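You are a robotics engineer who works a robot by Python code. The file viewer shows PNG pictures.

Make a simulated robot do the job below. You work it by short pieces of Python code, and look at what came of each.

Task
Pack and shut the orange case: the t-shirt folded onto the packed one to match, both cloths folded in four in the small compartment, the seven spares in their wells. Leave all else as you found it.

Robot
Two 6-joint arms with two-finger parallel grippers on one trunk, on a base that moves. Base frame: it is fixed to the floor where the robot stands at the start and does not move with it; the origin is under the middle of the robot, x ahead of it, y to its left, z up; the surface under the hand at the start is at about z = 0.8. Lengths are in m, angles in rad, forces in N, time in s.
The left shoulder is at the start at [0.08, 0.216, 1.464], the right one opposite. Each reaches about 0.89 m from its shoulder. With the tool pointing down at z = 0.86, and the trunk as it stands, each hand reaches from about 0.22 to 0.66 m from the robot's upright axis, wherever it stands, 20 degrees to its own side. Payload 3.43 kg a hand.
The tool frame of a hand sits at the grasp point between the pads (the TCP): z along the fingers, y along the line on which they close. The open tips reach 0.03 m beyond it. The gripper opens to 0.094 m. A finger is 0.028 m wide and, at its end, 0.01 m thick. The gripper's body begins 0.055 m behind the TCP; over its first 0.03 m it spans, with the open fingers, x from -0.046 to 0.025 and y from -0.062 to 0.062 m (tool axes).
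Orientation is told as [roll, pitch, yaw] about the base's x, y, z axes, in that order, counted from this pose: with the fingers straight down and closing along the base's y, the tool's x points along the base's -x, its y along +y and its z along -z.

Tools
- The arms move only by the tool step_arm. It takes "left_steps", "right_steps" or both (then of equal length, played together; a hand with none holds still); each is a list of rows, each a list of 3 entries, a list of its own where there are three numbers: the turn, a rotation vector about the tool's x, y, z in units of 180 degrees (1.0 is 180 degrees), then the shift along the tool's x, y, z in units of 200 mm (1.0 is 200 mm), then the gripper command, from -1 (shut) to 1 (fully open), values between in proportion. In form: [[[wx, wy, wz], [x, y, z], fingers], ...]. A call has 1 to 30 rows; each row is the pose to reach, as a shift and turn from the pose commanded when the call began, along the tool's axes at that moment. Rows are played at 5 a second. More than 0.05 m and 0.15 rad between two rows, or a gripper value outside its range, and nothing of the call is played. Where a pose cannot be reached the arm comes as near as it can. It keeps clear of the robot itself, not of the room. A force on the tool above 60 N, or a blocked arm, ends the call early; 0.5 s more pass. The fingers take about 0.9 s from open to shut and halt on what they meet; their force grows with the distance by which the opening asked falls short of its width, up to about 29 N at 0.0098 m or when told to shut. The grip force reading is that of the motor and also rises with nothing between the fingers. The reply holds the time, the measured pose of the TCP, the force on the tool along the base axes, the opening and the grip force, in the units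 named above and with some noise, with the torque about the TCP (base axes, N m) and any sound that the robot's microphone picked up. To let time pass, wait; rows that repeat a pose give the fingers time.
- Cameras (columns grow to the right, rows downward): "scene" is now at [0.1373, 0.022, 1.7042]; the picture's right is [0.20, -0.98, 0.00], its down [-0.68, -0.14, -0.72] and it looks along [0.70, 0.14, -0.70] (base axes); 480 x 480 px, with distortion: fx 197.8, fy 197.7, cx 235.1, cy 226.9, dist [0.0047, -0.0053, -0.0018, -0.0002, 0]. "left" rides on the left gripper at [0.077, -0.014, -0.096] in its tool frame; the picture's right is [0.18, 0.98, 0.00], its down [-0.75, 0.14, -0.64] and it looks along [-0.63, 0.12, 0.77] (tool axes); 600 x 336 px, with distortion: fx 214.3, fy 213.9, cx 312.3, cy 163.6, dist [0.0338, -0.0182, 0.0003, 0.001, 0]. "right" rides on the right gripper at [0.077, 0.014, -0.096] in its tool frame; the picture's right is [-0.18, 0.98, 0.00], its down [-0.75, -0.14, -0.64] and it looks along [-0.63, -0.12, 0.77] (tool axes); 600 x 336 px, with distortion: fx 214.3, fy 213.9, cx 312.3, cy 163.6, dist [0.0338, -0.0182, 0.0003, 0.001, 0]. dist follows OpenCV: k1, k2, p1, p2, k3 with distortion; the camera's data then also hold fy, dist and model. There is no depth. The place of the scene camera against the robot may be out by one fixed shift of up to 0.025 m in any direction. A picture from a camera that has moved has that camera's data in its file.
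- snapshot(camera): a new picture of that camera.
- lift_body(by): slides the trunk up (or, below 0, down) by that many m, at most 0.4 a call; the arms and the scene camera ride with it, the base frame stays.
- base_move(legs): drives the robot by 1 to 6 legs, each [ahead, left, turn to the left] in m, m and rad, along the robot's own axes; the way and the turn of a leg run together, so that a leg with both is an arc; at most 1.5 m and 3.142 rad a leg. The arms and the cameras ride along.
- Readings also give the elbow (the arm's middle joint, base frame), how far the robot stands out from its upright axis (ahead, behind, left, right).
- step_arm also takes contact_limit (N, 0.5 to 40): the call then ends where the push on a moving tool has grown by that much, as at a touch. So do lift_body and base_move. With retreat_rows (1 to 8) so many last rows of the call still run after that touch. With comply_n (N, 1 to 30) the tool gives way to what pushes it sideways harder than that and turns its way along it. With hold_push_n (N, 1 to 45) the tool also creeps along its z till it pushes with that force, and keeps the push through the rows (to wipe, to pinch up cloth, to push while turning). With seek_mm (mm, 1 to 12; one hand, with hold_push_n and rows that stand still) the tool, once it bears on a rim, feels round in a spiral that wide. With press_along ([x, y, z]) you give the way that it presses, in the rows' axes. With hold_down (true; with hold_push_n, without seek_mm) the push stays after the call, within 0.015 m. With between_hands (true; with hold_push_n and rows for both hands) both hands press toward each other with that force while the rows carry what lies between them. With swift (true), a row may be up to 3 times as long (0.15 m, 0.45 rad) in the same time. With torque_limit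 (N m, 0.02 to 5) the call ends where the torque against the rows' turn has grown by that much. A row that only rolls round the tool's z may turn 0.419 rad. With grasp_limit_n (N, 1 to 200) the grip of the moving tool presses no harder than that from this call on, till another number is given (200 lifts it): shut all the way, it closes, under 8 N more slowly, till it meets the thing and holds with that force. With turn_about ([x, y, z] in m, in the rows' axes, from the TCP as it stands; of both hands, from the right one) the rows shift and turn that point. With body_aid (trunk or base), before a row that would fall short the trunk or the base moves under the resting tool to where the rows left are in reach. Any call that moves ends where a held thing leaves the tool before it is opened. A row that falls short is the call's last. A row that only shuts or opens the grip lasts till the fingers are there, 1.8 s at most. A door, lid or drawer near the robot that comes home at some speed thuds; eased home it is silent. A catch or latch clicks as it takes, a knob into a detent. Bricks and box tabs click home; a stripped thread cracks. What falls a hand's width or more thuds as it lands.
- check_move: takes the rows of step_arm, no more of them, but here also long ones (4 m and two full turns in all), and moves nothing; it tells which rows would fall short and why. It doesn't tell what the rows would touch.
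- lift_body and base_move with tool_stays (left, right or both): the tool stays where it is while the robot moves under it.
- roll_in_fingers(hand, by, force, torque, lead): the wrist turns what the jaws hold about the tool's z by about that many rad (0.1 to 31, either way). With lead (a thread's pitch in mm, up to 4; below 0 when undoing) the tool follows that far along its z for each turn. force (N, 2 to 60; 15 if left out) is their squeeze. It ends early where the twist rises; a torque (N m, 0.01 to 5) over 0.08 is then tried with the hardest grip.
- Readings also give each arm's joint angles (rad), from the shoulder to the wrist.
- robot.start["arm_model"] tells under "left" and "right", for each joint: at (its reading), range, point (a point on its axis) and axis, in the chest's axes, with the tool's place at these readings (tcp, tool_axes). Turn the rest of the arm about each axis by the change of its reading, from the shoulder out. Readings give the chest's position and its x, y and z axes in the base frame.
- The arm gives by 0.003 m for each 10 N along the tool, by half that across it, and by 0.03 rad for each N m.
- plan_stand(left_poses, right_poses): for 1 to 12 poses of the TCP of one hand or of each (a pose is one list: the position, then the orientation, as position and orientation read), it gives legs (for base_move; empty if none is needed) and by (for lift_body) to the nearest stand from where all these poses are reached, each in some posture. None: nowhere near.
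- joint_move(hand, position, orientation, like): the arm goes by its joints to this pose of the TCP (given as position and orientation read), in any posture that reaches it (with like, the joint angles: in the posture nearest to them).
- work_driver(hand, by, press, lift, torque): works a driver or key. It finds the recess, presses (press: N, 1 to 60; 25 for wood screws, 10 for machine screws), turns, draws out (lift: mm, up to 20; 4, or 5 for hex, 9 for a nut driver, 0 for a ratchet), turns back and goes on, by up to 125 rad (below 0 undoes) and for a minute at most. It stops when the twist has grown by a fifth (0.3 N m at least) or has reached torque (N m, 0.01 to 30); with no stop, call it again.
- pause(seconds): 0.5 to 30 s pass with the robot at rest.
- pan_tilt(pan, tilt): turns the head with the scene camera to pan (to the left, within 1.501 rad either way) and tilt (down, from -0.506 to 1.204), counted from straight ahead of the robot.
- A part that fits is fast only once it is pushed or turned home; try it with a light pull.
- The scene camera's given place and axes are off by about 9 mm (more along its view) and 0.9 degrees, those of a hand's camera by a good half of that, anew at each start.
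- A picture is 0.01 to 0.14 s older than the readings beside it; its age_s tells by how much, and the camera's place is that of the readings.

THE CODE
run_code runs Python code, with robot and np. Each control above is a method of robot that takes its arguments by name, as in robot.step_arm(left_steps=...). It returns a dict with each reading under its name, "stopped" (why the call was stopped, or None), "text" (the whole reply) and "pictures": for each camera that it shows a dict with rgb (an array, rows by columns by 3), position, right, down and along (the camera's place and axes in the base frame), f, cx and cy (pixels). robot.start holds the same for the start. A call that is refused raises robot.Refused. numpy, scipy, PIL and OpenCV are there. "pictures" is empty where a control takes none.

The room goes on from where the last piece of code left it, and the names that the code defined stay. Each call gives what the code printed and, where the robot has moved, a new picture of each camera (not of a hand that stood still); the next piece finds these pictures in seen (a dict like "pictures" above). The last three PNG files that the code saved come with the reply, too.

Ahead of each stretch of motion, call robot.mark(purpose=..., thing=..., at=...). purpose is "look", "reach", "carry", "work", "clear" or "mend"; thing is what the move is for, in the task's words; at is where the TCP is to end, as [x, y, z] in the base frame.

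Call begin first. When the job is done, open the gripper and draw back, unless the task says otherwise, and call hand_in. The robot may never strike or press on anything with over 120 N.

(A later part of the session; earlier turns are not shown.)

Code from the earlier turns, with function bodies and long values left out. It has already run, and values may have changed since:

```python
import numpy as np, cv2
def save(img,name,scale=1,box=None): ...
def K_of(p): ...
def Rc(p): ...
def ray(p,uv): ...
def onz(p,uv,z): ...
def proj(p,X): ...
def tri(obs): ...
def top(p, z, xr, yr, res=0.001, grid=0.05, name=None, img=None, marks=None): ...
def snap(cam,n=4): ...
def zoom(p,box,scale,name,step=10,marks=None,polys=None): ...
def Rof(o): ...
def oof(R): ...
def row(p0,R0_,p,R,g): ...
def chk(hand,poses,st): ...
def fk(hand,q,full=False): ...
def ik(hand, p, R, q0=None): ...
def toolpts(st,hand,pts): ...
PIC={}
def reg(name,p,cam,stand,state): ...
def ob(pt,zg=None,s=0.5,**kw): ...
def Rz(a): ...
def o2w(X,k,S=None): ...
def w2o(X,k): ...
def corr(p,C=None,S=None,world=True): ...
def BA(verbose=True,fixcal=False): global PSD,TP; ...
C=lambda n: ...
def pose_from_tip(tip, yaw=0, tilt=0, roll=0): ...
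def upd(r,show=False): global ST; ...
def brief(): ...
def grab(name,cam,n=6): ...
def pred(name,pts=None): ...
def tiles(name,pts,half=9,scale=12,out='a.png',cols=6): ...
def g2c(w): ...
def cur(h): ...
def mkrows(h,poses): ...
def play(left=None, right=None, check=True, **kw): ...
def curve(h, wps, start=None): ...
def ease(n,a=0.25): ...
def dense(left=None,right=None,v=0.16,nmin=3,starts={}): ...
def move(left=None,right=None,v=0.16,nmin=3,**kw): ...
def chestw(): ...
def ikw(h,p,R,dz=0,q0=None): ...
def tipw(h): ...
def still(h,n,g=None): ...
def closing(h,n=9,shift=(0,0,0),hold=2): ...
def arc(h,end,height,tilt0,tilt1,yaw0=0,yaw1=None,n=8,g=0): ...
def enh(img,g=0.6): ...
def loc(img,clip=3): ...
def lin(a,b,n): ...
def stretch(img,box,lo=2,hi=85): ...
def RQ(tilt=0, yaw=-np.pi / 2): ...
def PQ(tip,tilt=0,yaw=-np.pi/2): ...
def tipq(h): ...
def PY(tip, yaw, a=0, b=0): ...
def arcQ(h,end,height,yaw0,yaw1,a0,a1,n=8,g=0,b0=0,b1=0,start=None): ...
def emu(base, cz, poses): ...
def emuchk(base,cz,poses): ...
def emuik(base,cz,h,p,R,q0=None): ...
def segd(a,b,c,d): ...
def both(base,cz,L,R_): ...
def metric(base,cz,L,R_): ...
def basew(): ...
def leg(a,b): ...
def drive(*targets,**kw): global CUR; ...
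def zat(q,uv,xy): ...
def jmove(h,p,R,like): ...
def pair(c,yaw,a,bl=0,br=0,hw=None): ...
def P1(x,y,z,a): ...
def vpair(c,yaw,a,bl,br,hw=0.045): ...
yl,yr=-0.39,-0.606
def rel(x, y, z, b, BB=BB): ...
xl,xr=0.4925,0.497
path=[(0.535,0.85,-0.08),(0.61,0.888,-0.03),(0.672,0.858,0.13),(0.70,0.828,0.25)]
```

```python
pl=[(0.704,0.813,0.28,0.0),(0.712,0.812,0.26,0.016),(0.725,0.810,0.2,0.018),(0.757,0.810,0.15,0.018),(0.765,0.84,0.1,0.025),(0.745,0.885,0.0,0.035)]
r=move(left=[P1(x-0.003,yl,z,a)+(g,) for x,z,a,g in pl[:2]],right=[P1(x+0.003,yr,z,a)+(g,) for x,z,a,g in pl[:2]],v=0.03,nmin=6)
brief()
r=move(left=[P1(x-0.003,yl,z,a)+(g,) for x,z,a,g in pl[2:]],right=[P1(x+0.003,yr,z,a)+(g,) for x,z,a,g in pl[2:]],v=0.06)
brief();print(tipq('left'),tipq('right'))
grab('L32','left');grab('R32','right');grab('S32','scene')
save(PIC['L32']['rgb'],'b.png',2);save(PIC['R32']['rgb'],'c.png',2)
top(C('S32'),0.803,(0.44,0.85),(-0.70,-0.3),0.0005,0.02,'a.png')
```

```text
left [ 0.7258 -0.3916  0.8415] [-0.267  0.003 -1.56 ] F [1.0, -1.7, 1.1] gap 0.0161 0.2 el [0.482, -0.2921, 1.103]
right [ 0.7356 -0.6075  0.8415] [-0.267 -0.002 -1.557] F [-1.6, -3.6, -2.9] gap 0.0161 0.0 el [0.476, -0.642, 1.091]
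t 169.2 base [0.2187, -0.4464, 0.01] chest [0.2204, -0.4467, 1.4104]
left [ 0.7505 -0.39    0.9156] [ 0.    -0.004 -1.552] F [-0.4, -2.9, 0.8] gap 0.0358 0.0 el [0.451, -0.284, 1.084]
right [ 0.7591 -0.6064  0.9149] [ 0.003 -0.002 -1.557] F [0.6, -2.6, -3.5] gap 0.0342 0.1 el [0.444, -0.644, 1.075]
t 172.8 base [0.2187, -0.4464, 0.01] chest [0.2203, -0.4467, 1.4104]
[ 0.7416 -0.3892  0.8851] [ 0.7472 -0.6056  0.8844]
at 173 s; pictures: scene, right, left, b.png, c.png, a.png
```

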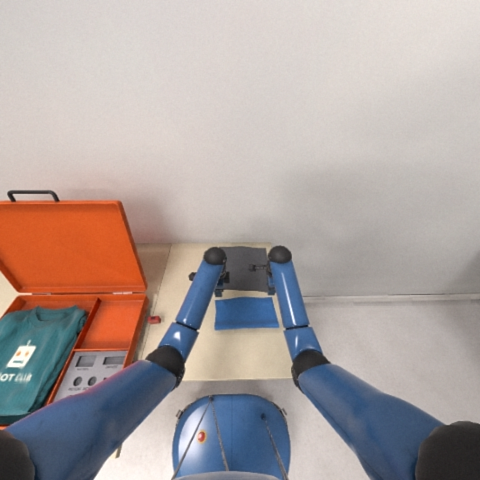

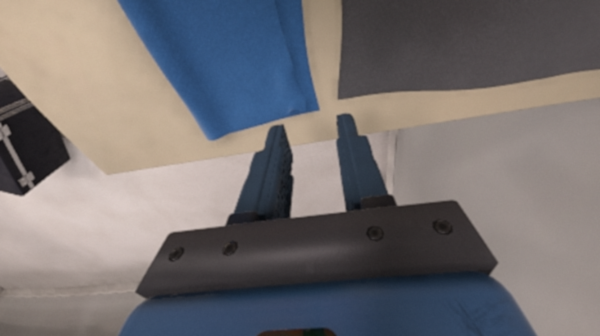

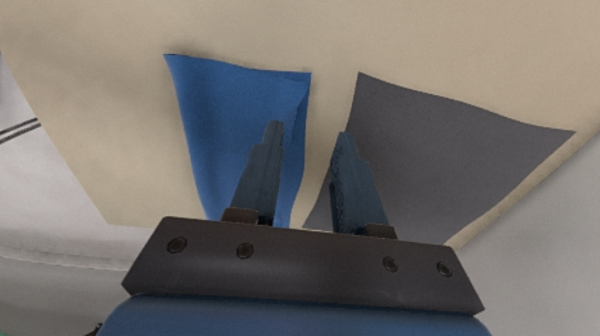

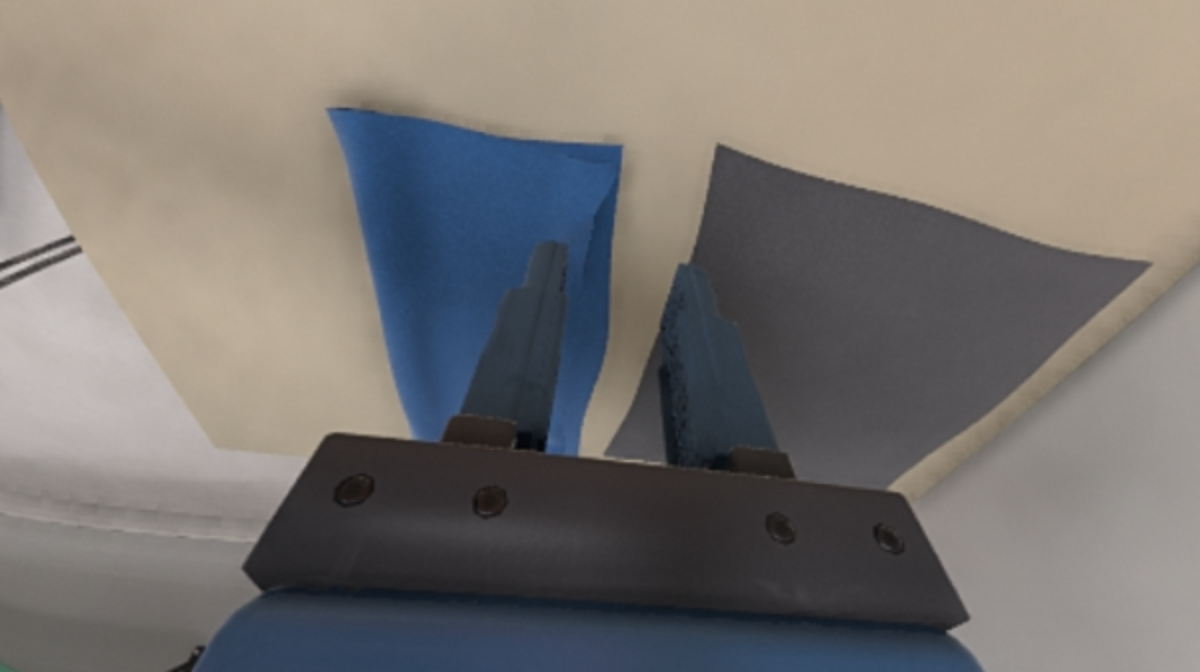

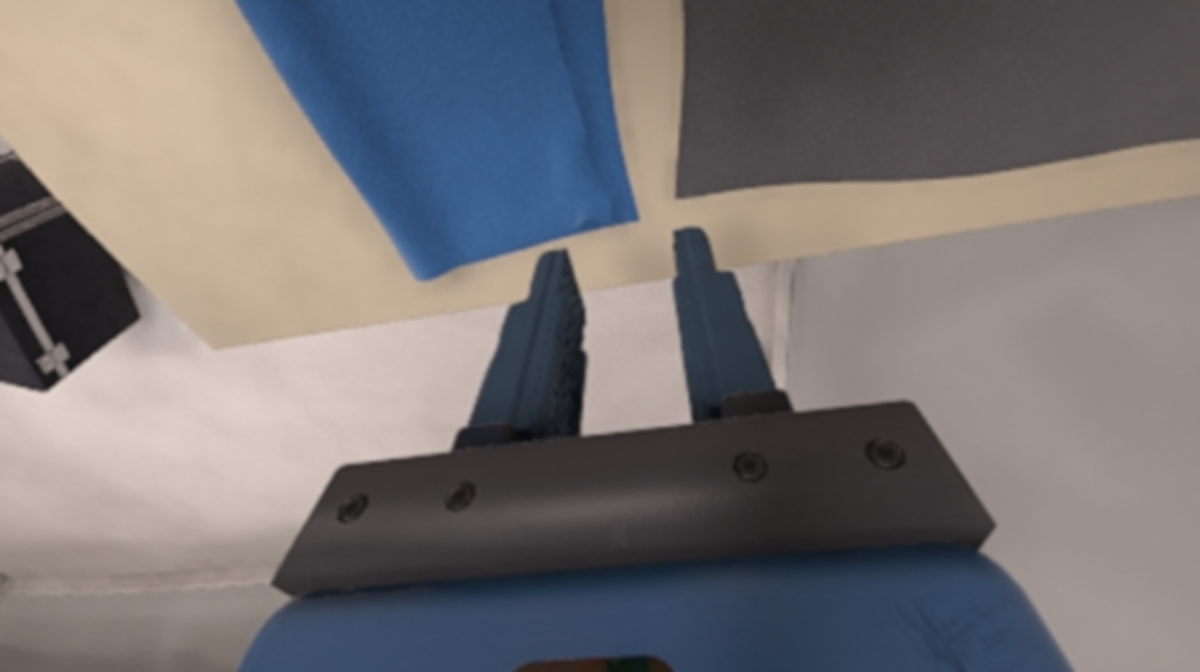

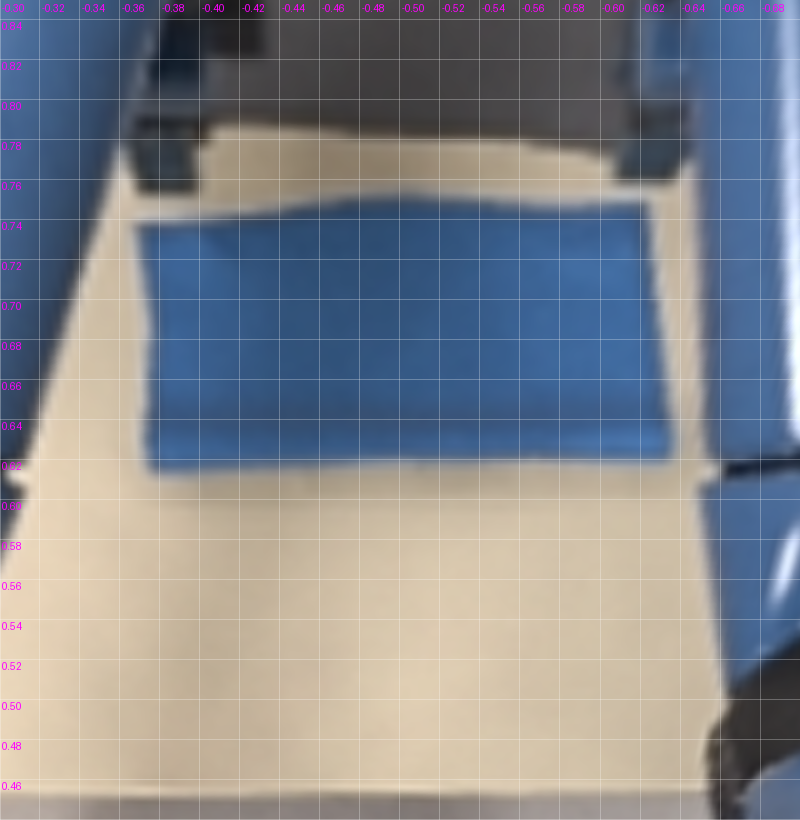

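```python
for n,f,box in(('L32','a.png',(185,70,310,200)),('R32','b.png',(160,0,300,100))):
    top(C(n),0.803,(0.59,0.77),(-0.66,-0.34),0.0003,0.02,f,img=stretch(PIC[n]['rgb'],box))
```

```text
at 173 s; pictures: a.png, b.png
```

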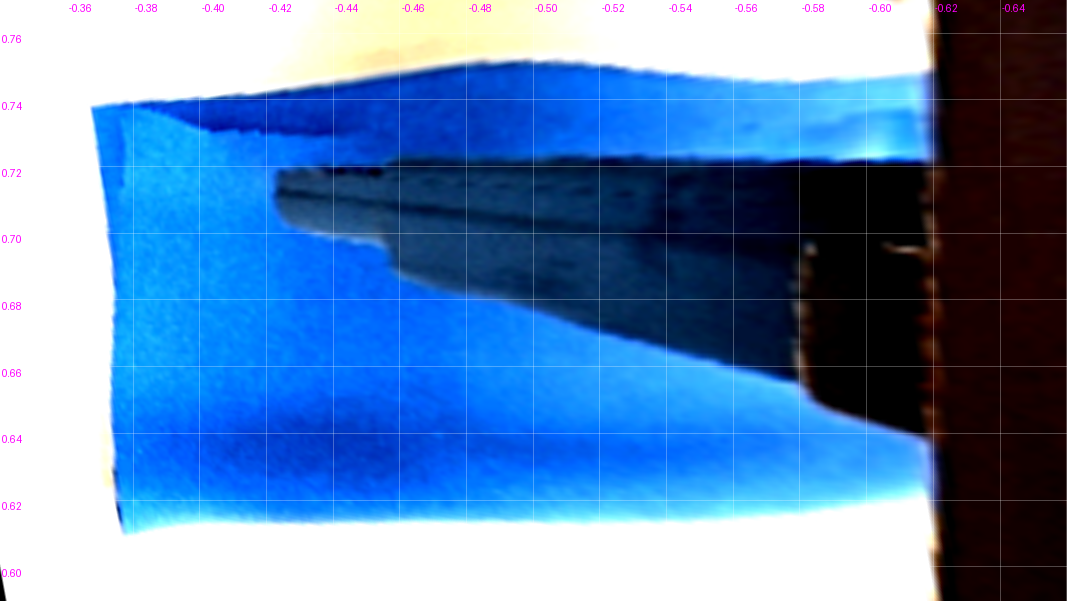

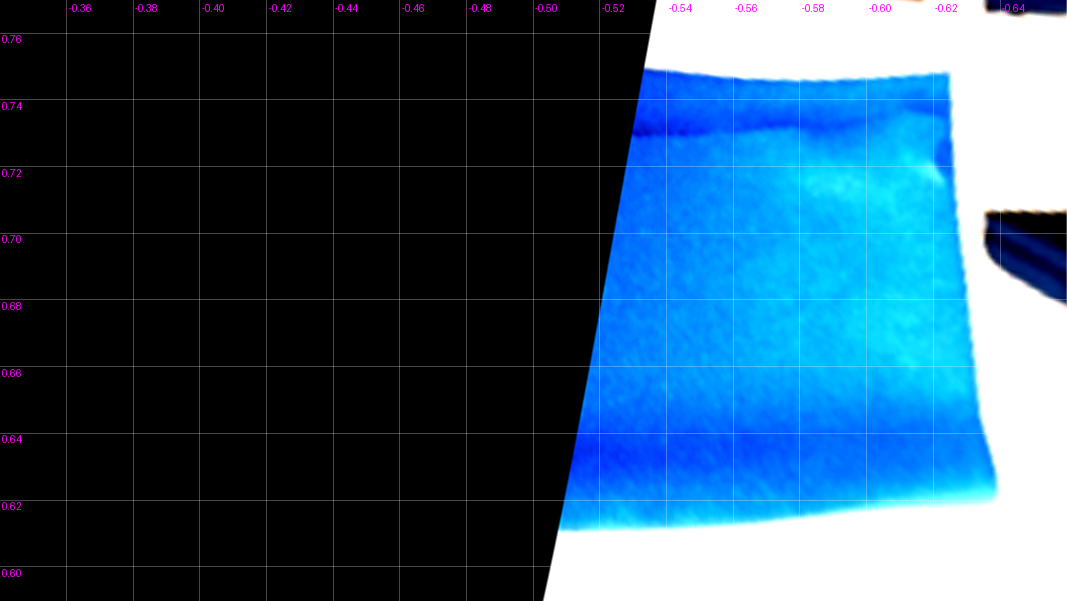

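```python
b=basew();print(b)
for cz in(1.37,1.39,1.41):
  for yaw in (0,0.02):
    for hw,bl,br in[(0.037,0.2,-0.5),(0.037,0.25,-0.5),(0.037,0.3,-0.5),(0.037,0.3,-0.4),(0.037,0.35,-0.45)]:
        print(cz,yaw,hw,bl,br,both(b,cz,*vpair((0.675,-0.5,0.806),yaw,0,bl,br,hw)))
    break
print(emuchk(b,1.39,dict(zip(('left','right'),[[p] for p in vpair((0.675,-0.5,0.806),0,0,0.25,-0.5,0.037)]))))
print(emuchk(b,1.41,dict(zip(('left','right'),[[p] for p in vpair((0.675,-0.5,0.806),0,0,0.25,-0.5,0.037)]))))
```

```text
[ 0.2091 -0.4377 -0.0045]
1.37 0 0.037 0.2 -0.5 eL 0.000 eR 0.000 sep 0.095 qL [-0.53  0.58  0.95  0.1  -1.7   0.54] qR [-0.58 -0.2   1.91 -0.28 -1.28  0.6 ] elz 1.09 1.01
1.37 0 0.037 0.25 -0.5 eL 0.000 eR 0.000 sep 0.096 qL [-0.52  0.62  0.87  0.13 -1.7   0.53] qR [-0.58 -0.2   1.91 -0.28 -1.28  0.6 ] elz 1.10 1.01
1.37 0 0.037 0.3 -0.5 eL 0.000 eR 0.000 sep 0.098 qL [-0.51  0.67  0.76  0.15 -1.7   0.51] qR [-0.58 -0.2   1.91 -0.28 -1.28  0.6 ] elz 1.11 1.01
1.37 0 0.037 0.3 -0.4 eL 0.000 eR 0.000 sep 0.095 qL [-0.51  0.67  0.76  0.15 -1.7   0.51] qR [-0.54 -0.15  1.89 -0.2  -1.39  0.54] elz 1.11 1.01
1.37 0 0.037 0.35 -0.45 eL 0.000 eR 0.000 sep 0.098 qL [-0.5   0.73  0.64  0.17 -1.68  0.5 ] qR [-0.56 -0.18  1.9  -0.24 -1.34  0.57] elz 1.13 1.01
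1.39 0 0.037 0.2 -0.5 eL 0.000 eR 0.000 sep 0.095 qL [-0.53  0.6   0.86  0.1  -1.63  0.53] qR [-0.58 -0.2   1.84 -0.28 -1.22  0.62] elz 1.11 1.03
1.39 0 0.037 0.25 -0.5 eL 0.000 eR 0.000 sep 0.096 qL [-0.52  0.65  0.76  0.12 -1.62  0.52] qR [-0.58 -0.2   1.84 -0.28 -1.22  0.62] elz 1.12 1.03
1.39 0 0.037 0.3 -0.5 eL 0.000 eR 0.000 sep 0.098 qL [-0.51  0.71  0.64  0.15 -1.61  0.5 ] qR [-0.58 -0.2   1.84 -0.28 -1.22  0.62] elz 1.14 1.03
1.39 0 0.037 0.3 -0.4 eL 0.000 eR 0.000 sep 0.095 qL [-0.51  0.71  0.64  0.15 -1.61  0.5 ] qR [-0.54 -0.15  1.83 -0.21 -1.33  0.55] elz 1.14 1.03
1.39 0 0.037 0.35 -0.45 eL 0.000 eR 0.000 sep 0.098 qL [-0.5   0.8   0.45  0.17 -1.56  0.48] qR [-0.56 -0.18  1.84 -0.24 -1.28  0.58] elz 1.16 1.03
1.41 0 0.037 0.2 -0.5 eL 0.000 eR 0.000 sep 0.095 qL [-0.53  0.62  0.74  0.1  -1.54  0.52] qR [-0.58 -0.2   1.78 -0.29 -1.16  0.63] elz 1.14 1.05
1.41 0 0.037 0.25 -0.5 eL 0.000 eR 0.000 sep 0.096 qL [-0.52  0.69  0.62  0.12 -1.52  0.5 ] qR [-0.58 -0.2   1.78 -0.29 -1.16  0.63] elz 1.15 1.05
1.41 0 0.037 0.3 -0.5 eL 0.000 eR 0.000 sep 0.098 qL [-0.51  0.78  0.43  0.15 -1.47  0.48] qR [-0.58 -0.2   1.78 -0.29 -1.16  0.63] elz 1.18 1.05
1.41 0 0.037 0.3 -0.4 eL 0.000 eR 0.000 sep 0.095 qL [-0.51  0.78  0.43  0.15 -1.47  0.48] qR [-0.54 -0.15  1.76 -0.21 -1.27  0.56] elz 1.18 1.05
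1.41 0 0.037 0.35 -0.45 eL 0.005 eR 0.000 sep 0.098 qL [-0.5   0.88  0.22  0.17 -1.4   0.45] qR [-0.56 -0.18  1.77 -0.25 -1.22  0.6 ] elz 1.21 1.05
every row is in reach
every row is in reach
at 173 s; pictures: scene
```

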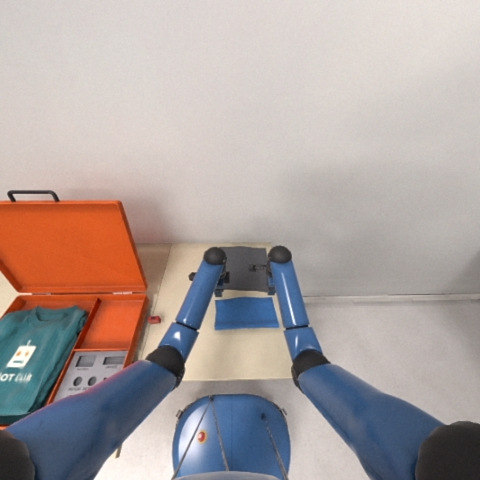

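```python
g=0.055
cy=-0.502;yw=0.03
Wl=[PY((0.737,-0.415,0.89),-0.8,0,0.05)+(0.045,),PY((0.724,-0.48,0.87),-0.1,0,0.18)+(g,),PY((0.714,cy+0.001,0.838),yw,0,0.22)+(g,),PY((0.713,cy+0.001,0.8105),yw,0,0.22)+(g,)]
Wr=[PY((0.67,-0.585,0.89),-0.8,0,-0.25)+(0.045,),PY((0.627,-0.525,0.87),-0.1,0,-0.48)+(g,),PY((0.634,cy-0.001,0.84),yw,0,-0.52)+(g,),PY((0.637,cy-0.001,0.8145),yw,0,-0.52)+(g,)]
D=dense(Wl,Wr,0.12)
print(len(D['left']))
def camp(p,R,h): return p+R@np.array([0.077,-0.014 if h=='left' else 0.014,-0.096])
for (pl_,Rl,_),(pr_,Rr,_) in list(zip(D['left'],D['right']))[::2]:
    a=Rr.T@(camp(pl_,Rl,'left')-pr_);c=Rl.T@(camp(pr_,Rr,'right')-pl_)
    print(np.round(a,3),np.round(c,3),np.round(Rr.T@(pl_-0.08*Rl[:,2]-pr_),3))
print(robot.check_move(left_steps=mkrows('left',D['left']),right_steps=mkrows('right',D['right']))['text'])
```

```text
25
[ 0.293 -0.013 -0.099] [-0.139  0.012 -0.094] [ 0.216  0.001 -0.082]
[ 0.286  0.014 -0.106] [-0.132 -0.015 -0.093] [ 0.209  0.028 -0.087]
[ 0.265  0.056 -0.117] [-0.112 -0.057 -0.09 ] [ 0.19   0.07  -0.094]
[ 0.227  0.1   -0.127] [-0.075 -0.101 -0.086] [ 0.153  0.114 -0.099]
[ 0.177  0.132 -0.132] [-0.028 -0.132 -0.08 ] [ 0.106  0.146 -0.099]
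[ 0.123  0.149 -0.132] [ 0.025 -0.149 -0.073] [ 0.053  0.164 -0.095]
[ 0.064  0.155 -0.124] [ 0.081 -0.155 -0.062] [-0.002  0.17  -0.081]
[ 0.003  0.145 -0.11 ] [ 0.139 -0.143 -0.048] [-0.059  0.159 -0.061]
[-0.05   0.114 -0.093] [ 0.189 -0.111 -0.031] [-0.108  0.128 -0.039]
[-0.088  0.065 -0.078] [ 0.222 -0.063 -0.013] [-0.141  0.08  -0.02 ]
[-0.098  0.003 -0.07 ] [ 0.226 -0.001 -0.002] [-0.146  0.018 -0.008]
[-0.094 -0.014 -0.072] [0.219 0.014 0.002] [-0.14  -0.    -0.009]
[-0.092 -0.014 -0.074] [0.217 0.014 0.002] [-0.138 -0.    -0.01 ]
every row is in reach
at 173 s; pictures: scene
```

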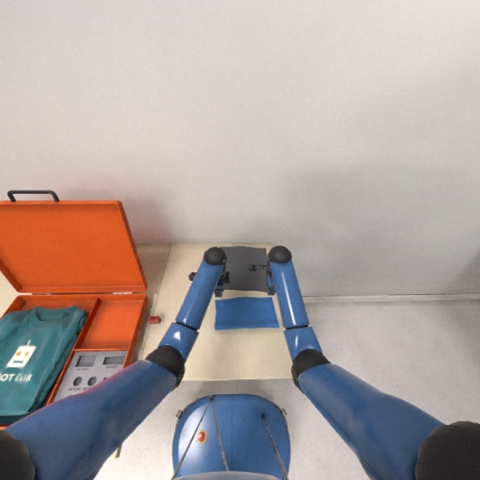

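```python
robot.mark(purpose='reach',thing='blue cloth, middle of the strip',at=[0.675,-0.502,0.835])
r=play(**D);brief();print(tipq('left'),tipq('right'))
if r and not r['stopped']:
    r=play(left=still('left',4),right=still('right',4),check=False,hold_push_n=7)
    brief();print(tipq('left'),tipq('right'))
    r=play(left=closing('left',10,(0,0,0),4),right=closing('right',10,(0,0,0),4),check=False,hold_push_n=7)
    brief();print(tipq('left'),tipq('right'))
grab('L33','left');grab('R33','right');grab('S33','scene')
save(PIC['L33']['rgb'],'b.png',2);save(PIC['R33']['rgb'],'c.png',2)
top(C('S33'),0.803,(0.44,0.85),(-0.70,-0.3),0.0005,0.02,'a.png')
```

```text
left [ 0.7302 -0.5023  0.8393] [0.    0.216 0.044] F [0.3, -1.0, 0.9] gap 0.0533 0.1 el [0.51, -0.351, 1.14]
right [ 0.6328 -0.5061  0.8418] [ 0.    -0.52   0.045] F [1.1, -1.2, 2.5] gap 0.054 0.1 el [0.265, -0.686, 1.049]
t 178.3 base [0.2187, -0.4464, 0.01] chest [0.2204, -0.4467, 1.4104]
[ 0.7132 -0.5012  0.8095] [ 0.6374 -0.5029  0.8153]
left [ 0.7288 -0.5025  0.8346] [0.    0.216 0.044] F [0.7, -0.6, 3.1] gap 0.0533 0.1 el [0.511, -0.351, 1.141]
right [ 0.634  -0.5061  0.8375] [ 0.    -0.518  0.045] F [1.6, -1.1, 1.5] gap 0.054 0.0 el [0.267, -0.685, 1.049]
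t 179.5 base [0.2187, -0.4464, 0.01] chest [0.22, -0.4465, 1.4104]
[ 0.7117 -0.5014  0.8048] [ 0.6385 -0.503   0.811 ]
left [ 0.7284 -0.5017  0.8344] [0.002 0.218 0.047] F [0.8, -0.6, 6.7] gap 0.0092 28.8 el [0.512, -0.352, 1.142]
right [ 0.6385 -0.5047  0.835 ] [ 0.005 -0.524  0.04 ] F [-0.1, -1.2, 8.0] gap 0.0071 3.1 el [0.27, -0.682, 1.048]
t 198.7 base [0.2187, -0.4464, 0.01] chest [0.2187, -0.4464, 1.4104]
[ 0.7113 -0.5006  0.8046] [ 0.6432 -0.5016  0.8086]
at 199 s; pictures: scene, right, left, b.png, c.png, a.png
```

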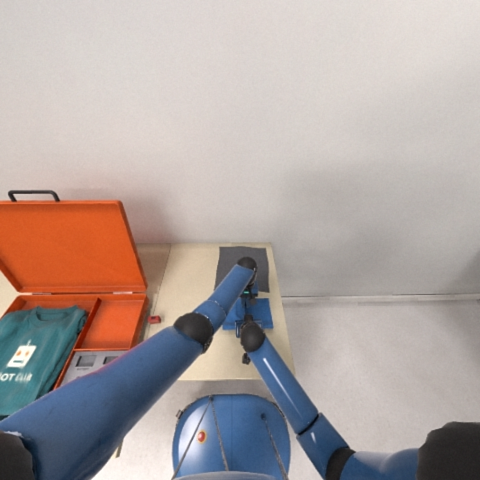

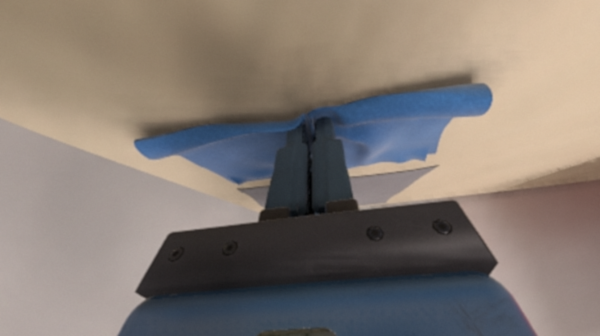

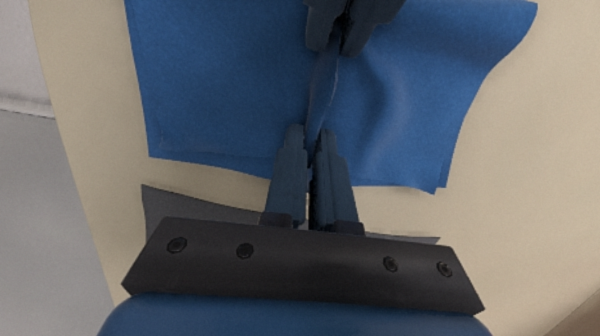

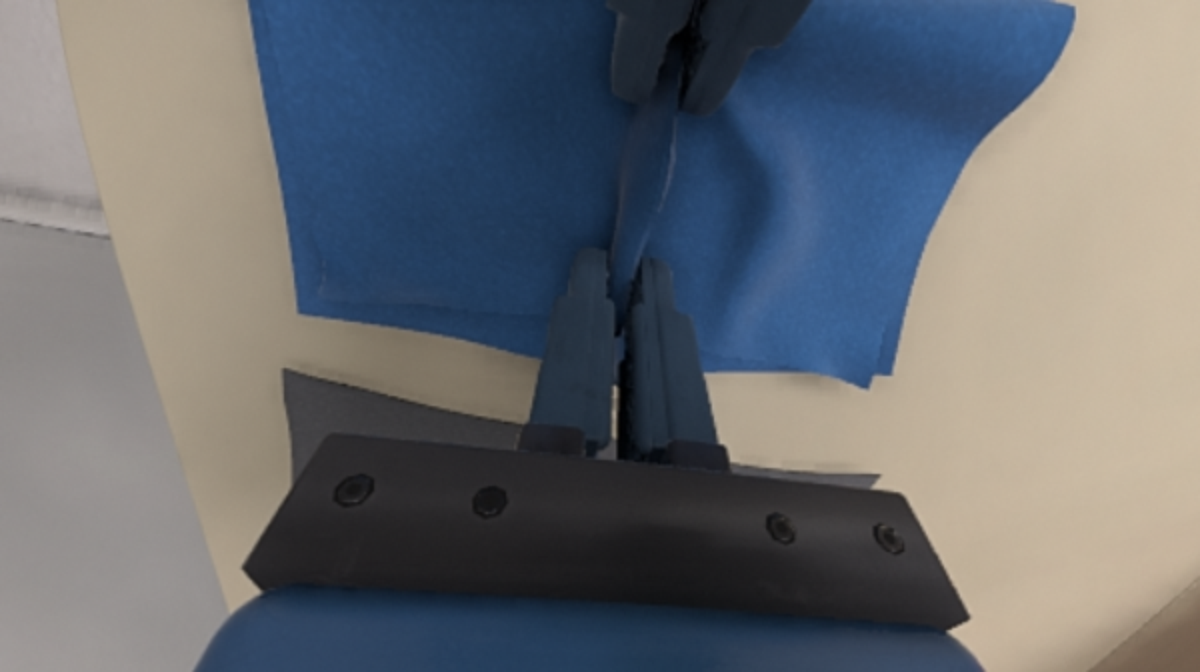

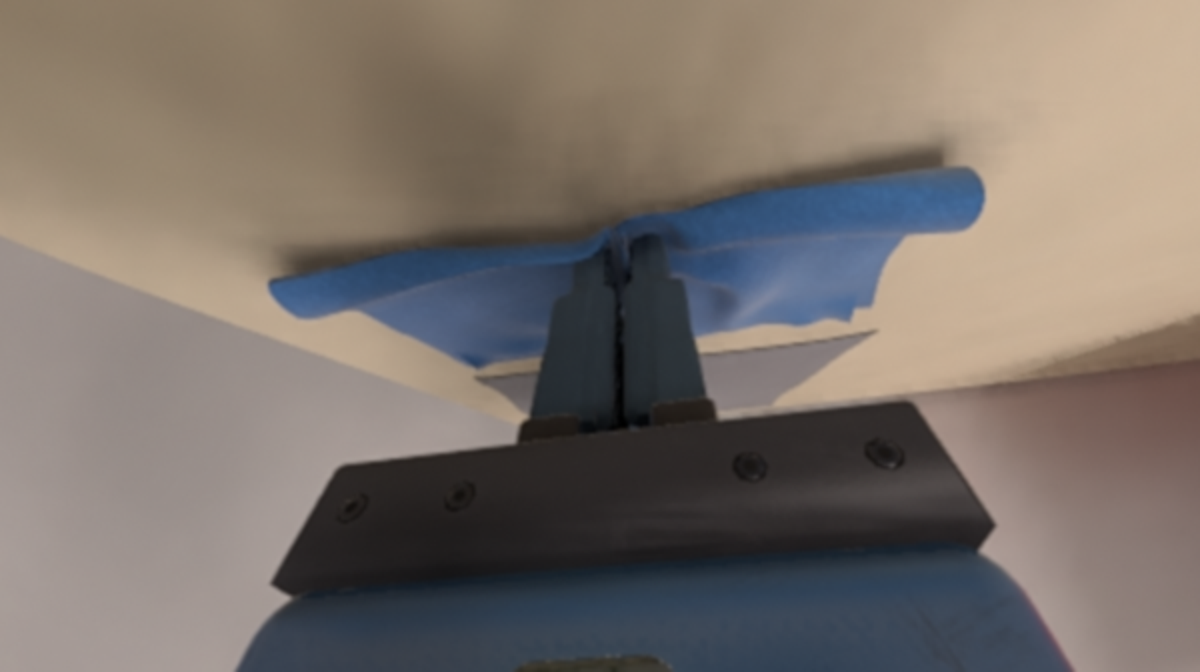

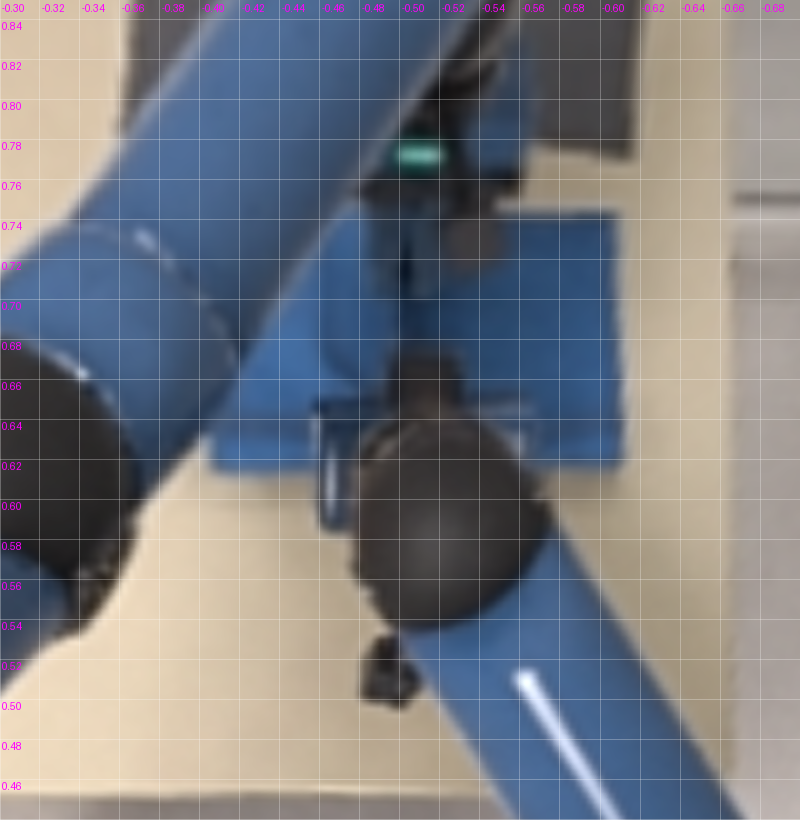

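```python
print(r['text'])
s=robot.snapshot(camera='right');print(s['text']);print([k for k in s])
top(C('L33'),0.803,(0.59,0.77),(-0.66,-0.34),0.0003,0.02,'a.png')
```

```text
clock: 198.7
left_position: [0.7284, -0.5017, 0.8344]
left_orientation: [0.002, 0.218, 0.047]
left_ft_force: [0.8, -0.6, 6.7]
left_mean force: [0.79, -0.07, 6.95]
left_moment: [0.35, -0.02, -0.02]
left_finger_gap: 0.0092
left_gripper_force: 28.8
left_joint angles: [-0.527, 0.641, 0.0, 0.702, 0.115, -1.529, 0.546]
left_elbow: [0.512, -0.352, 1.142]
right_position: [0.6385, -0.5047, 0.835]
right_orientation: [0.005, -0.524, 0.04]
right_ft_force: [-0.1, -1.2, 8.0]
right_mean force: [0.42, -1.7, 8.11]
right_moment: [0.22, -0.06, 0.16]
right_finger_gap: 0.0071
right_gripper_force: 3.1
right_joint angles: [-0.562, -0.208, 0.0, 1.782, -0.281, -1.126, 0.595]
right_elbow: [0.27, -0.682, 1.048]
left joints allow a turn about the tool's z of: [3.491, -2.443]
right joints allow a turn about the tool's z of: [2.269, -3.491]
trunk travel left (down, up): [-0.742, 0.098]
robot x, y, heading: [0.2187, -0.4464, 0.01]
stands out: [0.61, 0.38, 0.37, 0.37]
chest position: [0.2187, -0.4464, 1.4104]
chest axes: [[0.9999, 0.0108, 0.0011], [-0.0108, 0.9999, -0.0003], [-0.0011, 0.0003, 1.0]]
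head pan, tilt: [0.0, 0.798]
taken
['stopped', 'text', 'taken', 'pictures']
at 199 s; pictures: a.png
```

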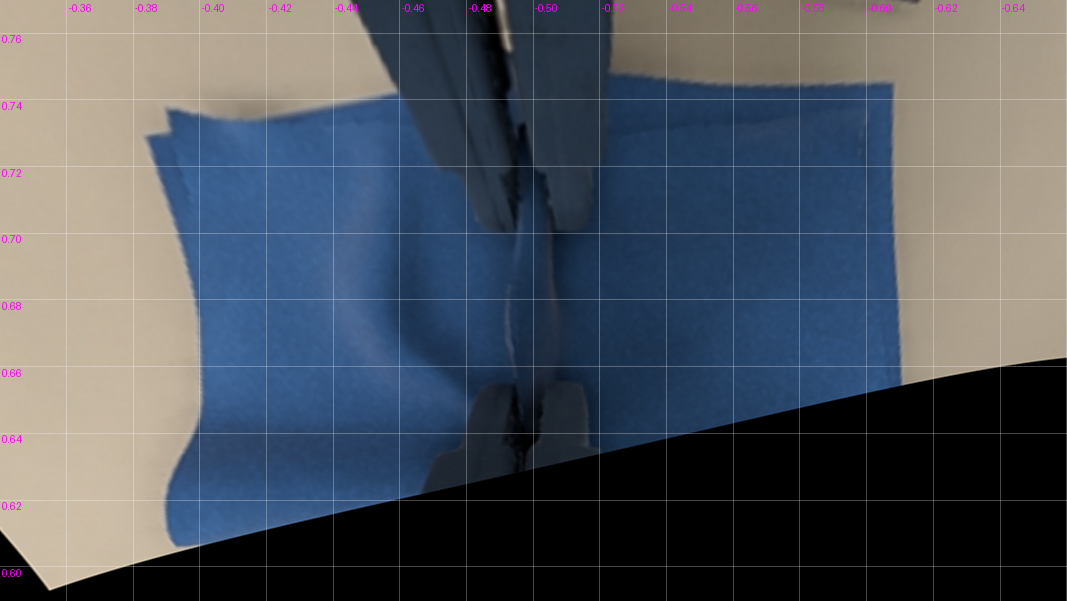

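```python
hw=0.034
b=basew()
for c,yaw,a,bl,br in[((0.677,-0.5,0.94),0.1,0.0,0.22,-0.52),((0.675,-0.48,0.975),0.7,0.2,0.3,-0.45),((0.67,-0.44,1.0),np.pi/2,0.3,0.42,-0.34)]:
    print(both(b,1.5,*vpair(c,yaw,a,bl,br,hw)))
for BK in[(0.13,0.024,0),(0.15,0.024,0)]:
  for cz in(1.5,1.45):
    print(BK,cz)
    for x,z,a in[(0.60,1.0,0.3),(0.69,0.94,0.3),(0.68,0.90,0.35),(0.645,0.862,0.45),(0.602,0.817,0.55),(0.58,0.817,0.3),(0.58,0.87,0.2)]:
        print((x,z,a),both(BK,cz,*vpair((x,0.024,z),np.pi/2,a,0.42,-0.34,hw)))
```

```text
eL 0.000 eR 0.000 sep 0.090 qL [-0.51  0.57  0.97  0.13 -1.72  0.63] qR [-0.53 -0.22  1.93 -0.22 -1.23  0.45] elz 1.22 1.14
eL 0.000 eR 0.000 sep 0.090 qL [-0.34  0.31  1.47  0.36 -1.75  1.09] qR [-0.44 -0.2   2.03 -0.06 -1.34 -0.31] elz 1.17 1.14
eL 0.000 eR 0.000 sep 0.091 qL [-0.27 -0.06  1.96  0.33 -1.51  1.82] qR [-0.31 -0.04  1.97  0.24 -1.54 -1.27] elz 1.14 1.14
(0.13, 0.024, 0) 1.5
(0.6, 1.0, 0.3) eL 0.000 eR 0.000 sep 0.091 qL [-0.26 -0.03  1.93  0.33 -1.51  1.81] qR [-0.31 -0.02  1.94  0.24 -1.54 -1.28] elz 1.14 1.14
(0.69, 0.94, 0.3) eL 0.000 eR 0.000 sep 0.091 qL [-0.2   0.19  1.47  0.37 -1.31  1.68] qR [-0.24  0.2   1.49  0.27 -1.32 -1.4 ] elz 1.15 1.15
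(0.68, 0.9, 0.35) eL 0.000 eR 0.000 sep 0.091 qL [-0.21  0.15  1.4   0.37 -1.14  1.62] qR [-0.26  0.15  1.42  0.27 -1.16 -1.43] elz 1.15 1.15
(0.645, 0.862, 0.45) eL 0.000 eR 0.000 sep 0.091 qL [-0.25  0.02  1.41  0.38 -0.93  1.57] qR [-0.3   0.02  1.43  0.25 -0.94 -1.45] elz 1.14 1.14
(0.602, 0.817, 0.55) eL 0.000 eR 0.000 sep 0.091 qL [-0.3  -0.09  1.34  0.42 -0.66  1.49] qR [-0.36 -0.09  1.36  0.23 -0.66 -1.45] elz 1.14 1.14
(0.58, 0.817, 0.3) eL 0.000 eR 0.000 sep 0.091 qL [-0.27 -0.05  1.37  0.4  -0.96  1.61] qR [-0.33 -0.05  1.39  0.28 -0.97 -1.41] elz 1.14 1.14
(0.58, 0.87, 0.2) eL 0.000 eR 0.000 sep 0.091 qL [-0.26 -0.04  1.55  0.38 -1.23  1.71] qR [-0.31 -0.03  1.56  0.28 -1.25 -1.35] elz 1.14 1.14
(0.13, 0.024, 0) 1.45
(0.6, 1.0, 0.3) eL 0.000 eR 0.000 sep 0.091 qL [-0.26  0.01  2.05  0.33 -1.66  1.86] qR [-0.31  0.02  2.06  0.24 -1.69 -1.24] elz 1.09 1.09
(0.69, 0.94, 0.3) eL 0.000 eR 0.000 sep 0.091 qL [-0.2   0.2   1.62  0.36 -1.45  1.73] qR [-0.24  0.21  1.63  0.26 -1.47 -1.36] elz 1.10 1.10
(0.68, 0.9, 0.35) eL 0.000 eR 0.000 sep 0.091 qL [-0.21  0.14  1.57  0.35 -1.29  1.68] qR [-0.26  0.14  1.58  0.25 -1.31 -1.39] elz 1.10 1.10
(0.645, 0.862, 0.45) eL 0.000 eR 0.000 sep 0.091 qL [-0.25 -0.01  1.59  0.35 -1.08  1.63] qR [-0.3  -0.    1.61  0.23 -1.09 -1.41] elz 1.09 1.09
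(0.602, 0.817, 0.55) eL 0.000 eR 0.000 sep 0.091 qL [-0.3  -0.14  1.56  0.35 -0.81  1.58] qR [-0.36 -0.14  1.58  0.19 -0.82 -1.4 ] elz 1.09 1.09
(0.58, 0.817, 0.3) eL 0.000 eR 0.000 sep 0.091 qL [-0.27 -0.09  1.57  0.36 -1.11  1.68] qR [-0.33 -0.08  1.59  0.25 -1.13 -1.36] elz 1.09 1.09
(0.58, 0.87, 0.2) eL 0.000 eR 0.000 sep 0.091 qL [-0.26 -0.05  1.72  0.36 -1.38  1.77] qR [-0.31 -0.04  1.73  0.27 -1.4  -1.31] elz 1.09 1.09
(0.15, 0.024, 0) 1.5
(0.6, 1.0, 0.3) eL 0.000 eR 0.000 sep 0.091 qL [-0.27 -0.08  1.99  0.33 -1.51  1.82] qR [-0.33 -0.07  2.    0.23 -1.54 -1.26] elz 1.14 1.14
(0.69, 0.94, 0.3) eL 0.000 eR 0.000 sep 0.091 qL [-0.21  0.14  1.55  0.36 -1.32  1.69] qR [-0.26  0.14  1.56  0.26 -1.34 -1.38] elz 1.15 1.15
(0.68, 0.9, 0.35) eL 0.000 eR 0.000 sep 0.091 qL [-0.22  0.09  1.47  0.37 -1.15  1.64] qR [-0.27  0.09  1.49  0.26 -1.17 -1.41] elz 1.14 1.14
(0.645, 0.862, 0.45) eL 0.000 eR 0.000 sep 0.091 qL [-0.26 -0.04  1.47  0.37 -0.93  1.59] qR [-0.31 -0.04  1.49  0.24 -0.94 -1.43] elz 1.14 1.14
(0.602, 0.817, 0.55) eL 0.000 eR 0.000 sep 0.091 qL [-0.32 -0.15  1.39  0.41 -0.65  1.52] qR [-0.38 -0.15  1.41  0.21 -0.65 -1.41] elz 1.14 1.14
(0.58, 0.817, 0.3) eL 0.000 eR 0.000 sep 0.091 qL [-0.29 -0.1   1.42  0.39 -0.96  1.63] qR [-0.35 -0.1   1.44  0.27 -0.97 -1.39] elz 1.14 1.14
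(0.58, 0.87, 0.2) eL 0.000 eR 0.000 sep 0.091 qL [-0.27 -0.09  1.6   0.37 -1.23  1.72] qR [-0.32 -0.08  1.62  0.27 -1.25 -1.33] elz 1.14 1.14
(0.15, 0.024, 0) 1.45
(0.6, 1.0, 0.3) eL 0.000 eR 0.000 sep 0.091 qL [-0.27 -0.04  2.11  0.33 -1.66  1.88] qR [-0.33 -0.03  2.12  0.23 -1.7  -1.22] elz 1.09 1.09
(0.69, 0.94, 0.3) eL 0.000 eR 0.000 sep 0.091 qL [-0.21  0.15  1.69  0.35 -1.46  1.75] qR [-0.26  0.16  1.7   0.26 -1.49 -1.34] elz 1.10 1.10
(0.68, 0.9, 0.35) eL 0.000 eR 0.000 sep 0.091 qL [-0.22  0.08  1.64  0.35 -1.3   1.7 ] qR [-0.27  0.09  1.65  0.25 -1.32 -1.37] elz 1.09 1.09
(0.645, 0.862, 0.45) eL 0.000 eR 0.000 sep 0.091 qL [-0.26 -0.06  1.65  0.34 -1.08  1.65] qR [-0.31 -0.06  1.67  0.22 -1.09 -1.39] elz 1.09 1.09
(0.602, 0.817, 0.55) eL 0.000 eR 0.000 sep 0.091 qL [-0.32 -0.2   1.61  0.34 -0.8   1.61] qR [-0.38 -0.19  1.62  0.17 -0.81 -1.36] elz 1.09 1.09
(0.58, 0.817, 0.3) eL 0.000 eR 0.000 sep 0.091 qL [-0.29 -0.14  1.63  0.36 -1.11  1.7 ] qR [-0.35 -0.13  1.64  0.24 -1.12 -1.34] elz 1.09 1.09
(0.58, 0.87, 0.2) eL 0.000 eR 0.000 sep 0.091 qL [-0.27 -0.1   1.77  0.36 -1.38  1.78] qR [-0.32 -0.09  1.78  0.26 -1.4  -1.29] elz 1.09 1.09
at 199 s; pictures: none, as the robot has not moved
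```

```python
robot.mark(purpose='carry',thing='blue cloth, hung in half to fold it in four',at=[0.643,0.024,0.85])
pl_,Rl=cur('left');pr_,Rr=cur('right')
r=move(left=[(pl_+[0,0,0.05],Rl,0)],right=[(pr_+[-0.002,0,0.05],Rr,0)],v=0.07);brief()
upd(robot.lift_body(by=0.09));brief();print(tipq('left'),tipq('right'))
grab('L34','left');grab('R34','right');grab('S34','scene')
save(PIC['L34']['rgb'],'b.png',2);save(PIC['R34']['rgb'],'c.png',2)
save(PIC['S34']['rgb'],'a.png',5,(170,230,330,390))
```

```text
left [ 0.7283 -0.5021  0.8814] [0.002 0.223 0.047] F [-0.2, -1.2, 0.9] gap 0.0092 28.3 el [0.498, -0.344, 1.129]
right [ 0.6374 -0.5061  0.8804] [ 0.002 -0.52   0.042] F [2.3, -1.6, -0.8] gap 0.0029 28.6 el [0.267, -0.684, 1.049]
t 200.0 base [0.2187, -0.4464, 0.01] chest [0.2206, -0.4467, 1.4104]
left [ 0.7279 -0.5024  0.9709] [0.    0.222 0.047] F [-0.3, -0.4, 0.4] gap 0.0092 28.0 el [0.498, -0.344, 1.218]
right [ 0.637  -0.5062  0.9705] [ 0.002 -0.52   0.042] F [1.7, -0.9, -0.2] gap 0.0029 28.8 el [0.267, -0.685, 1.139]
t 201.8 base [0.2187, -0.4464, 0.01] chest [0.2205, -0.4468, 1.5002]
[ 0.7107 -0.5013  0.9411] [ 0.6416 -0.5031  0.944 ]
at 202 s; pictures: scene, right, left, b.png, c.png, a.png
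```

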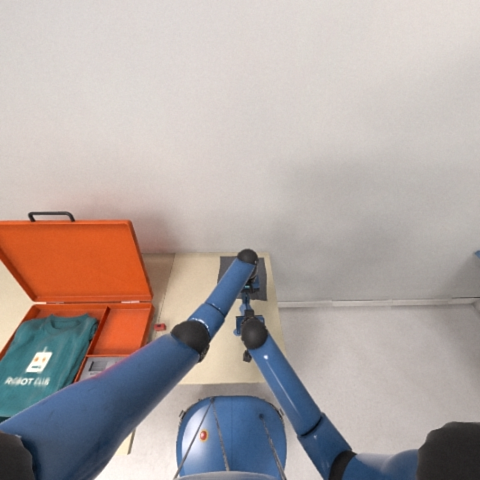

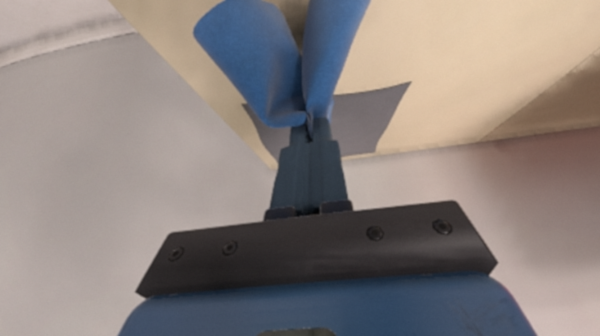

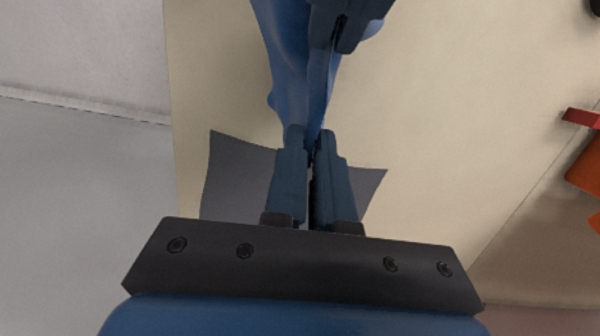

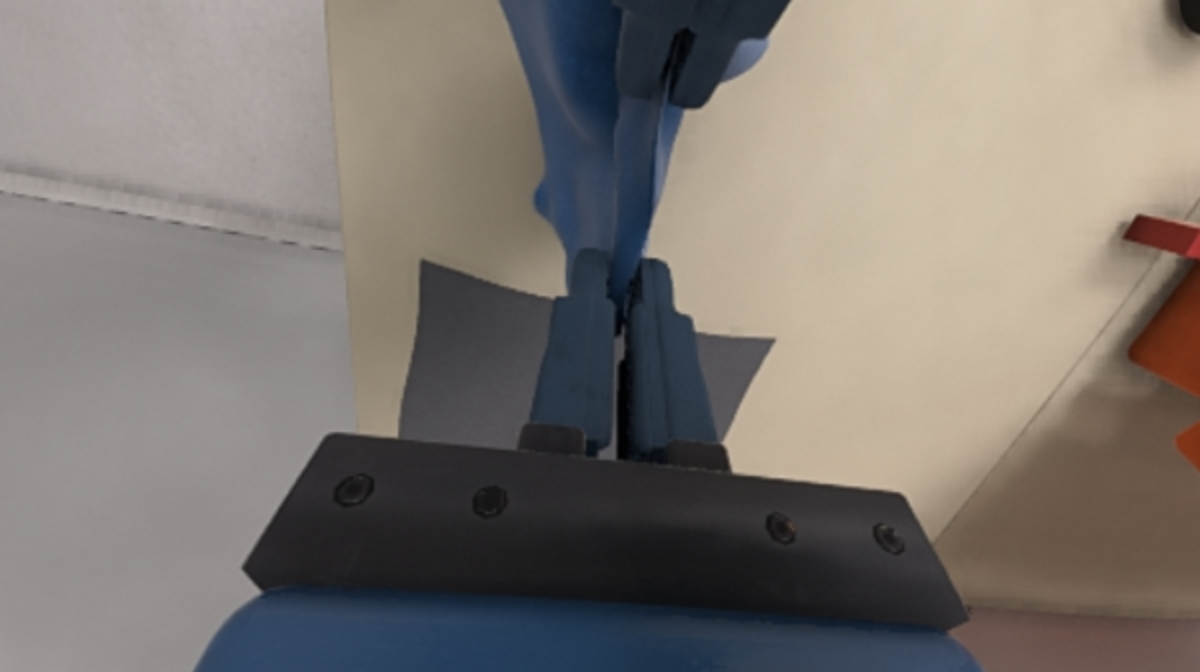

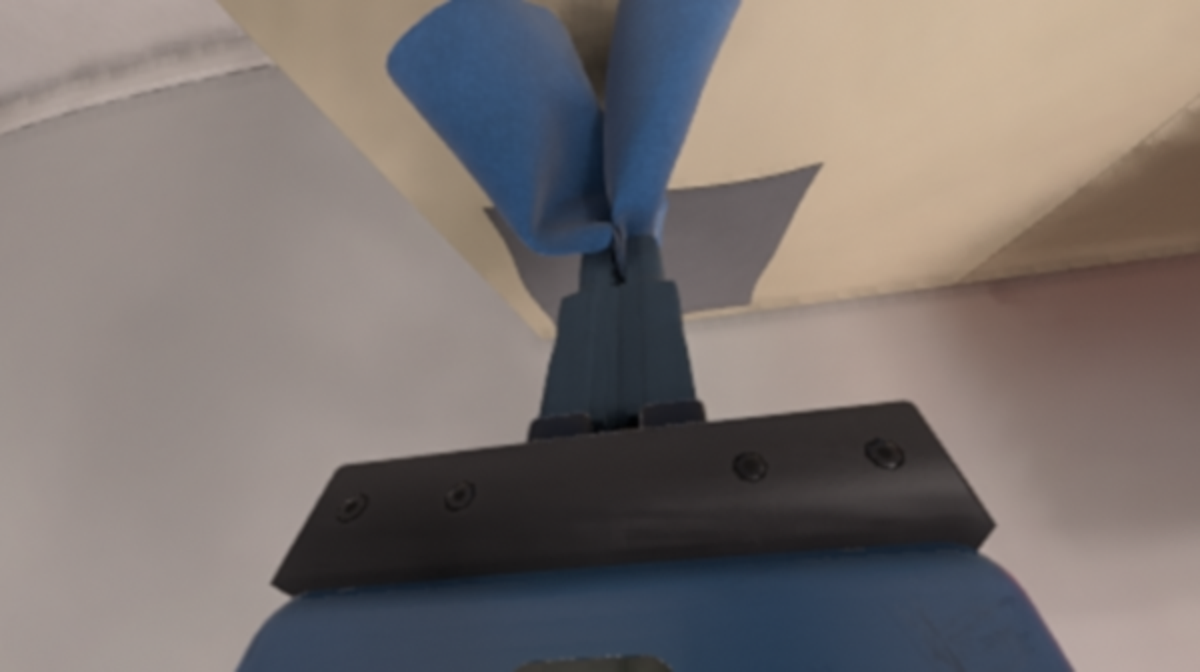

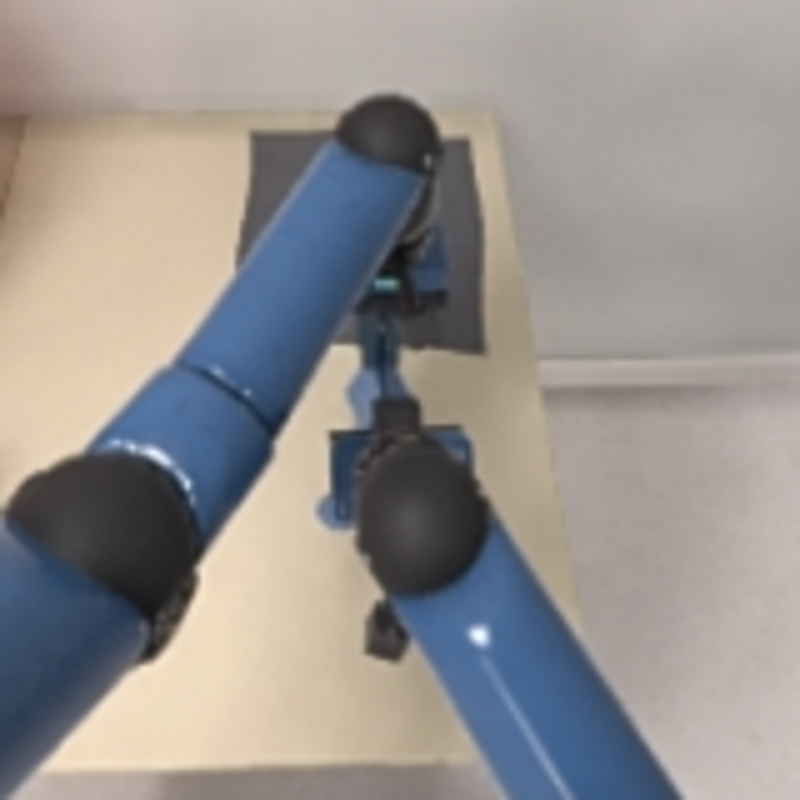

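```python
def pairpath(keys,n,hw):
    # keys: rows of (x,y,z,yaw,a,bl,br,g); smooth interpolation incl. first row (=start)
    from scipy.interpolate import PchipInterpolator
    K=np.array(keys,float)
    d=np.r_[0,np.cumsum(np.linalg.norm(np.diff(K[:,:3],axis=0),axis=1)+0.12*np.linalg.norm(np.diff(K[:,3:7],axis=0),axis=1)+1e-4)]
    f=PchipInterpolator(d/d[-1],K)
    L=[];R_=[]
    for t in ease(n):
        k=f(t);l,r_=pair(k[:3],k[3],k[4],k[5],k[6],hw);L.append(l+(k[7],));R_.append(r_+(k[7],))
    return dict(left=L,right=R_)
hw=0.035
D=pairpath([(0.6762,-0.5022,0.9425,0.03,0,0.22,-0.52,0),(0.675,-0.485,0.975,0.7,0.15,0.3,-0.45,0),(0.67,-0.44,1.005,np.pi/2,0.3,0.40,-0.36,0)],20,hw)
r=play(**D);brief();print(tipq('left'),tipq('right'))
if r and not r['stopped']:
    drive((0.13,-0.28,0),(0.125,0.024,0));brief()
grab('L35','left');grab('R35','right');grab('S35','scene')
save(PIC['L35']['rgb'],'b.png',2);save(PIC['R35']['rgb'],'c.png',2)
save(PIC['S35']['rgb'],'a.png',3,(90,170,410,440))
```

```text
left [ 0.671  -0.3952  1.0327] [-0.33   0.377  1.456] F [2.4, 0.8, 0.8] gap 0.0028 9.8 el [0.314, -0.235, 1.136]
right [ 0.6724 -0.4873  1.0329] [-0.312 -0.344  1.695] F [1.0, 1.8, 2.2] gap 0.0029 28.4 el [0.323, -0.655, 1.137]
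t 206.9 base [0.2187, -0.4464, 0.01] chest [0.2203, -0.4468, 1.5002]
[ 0.6705 -0.4049  1.0059] [ 0.6703 -0.4744  1.0056]
base now [0.127  0.0244 0.0035] stand 7
left [0.5787 0.0655 1.0322] [-0.328  0.379  1.464] F [1.6, 1.1, 0.2] gap 0.0028 10.4 el [0.22, 0.225, 1.137]
right [ 0.5799 -0.0267  1.0324] [-0.318 -0.344  1.703] F [2.2, 3.5, 3.9] gap 0.0029 28.7 el [0.231, -0.196, 1.137]
t 210.9 base [0.13, 0.0145, 0.018] chest [0.128, 0.0089, 1.5002]
at 212 s; pictures: scene, right, left, b.png, c.png, a.png
```

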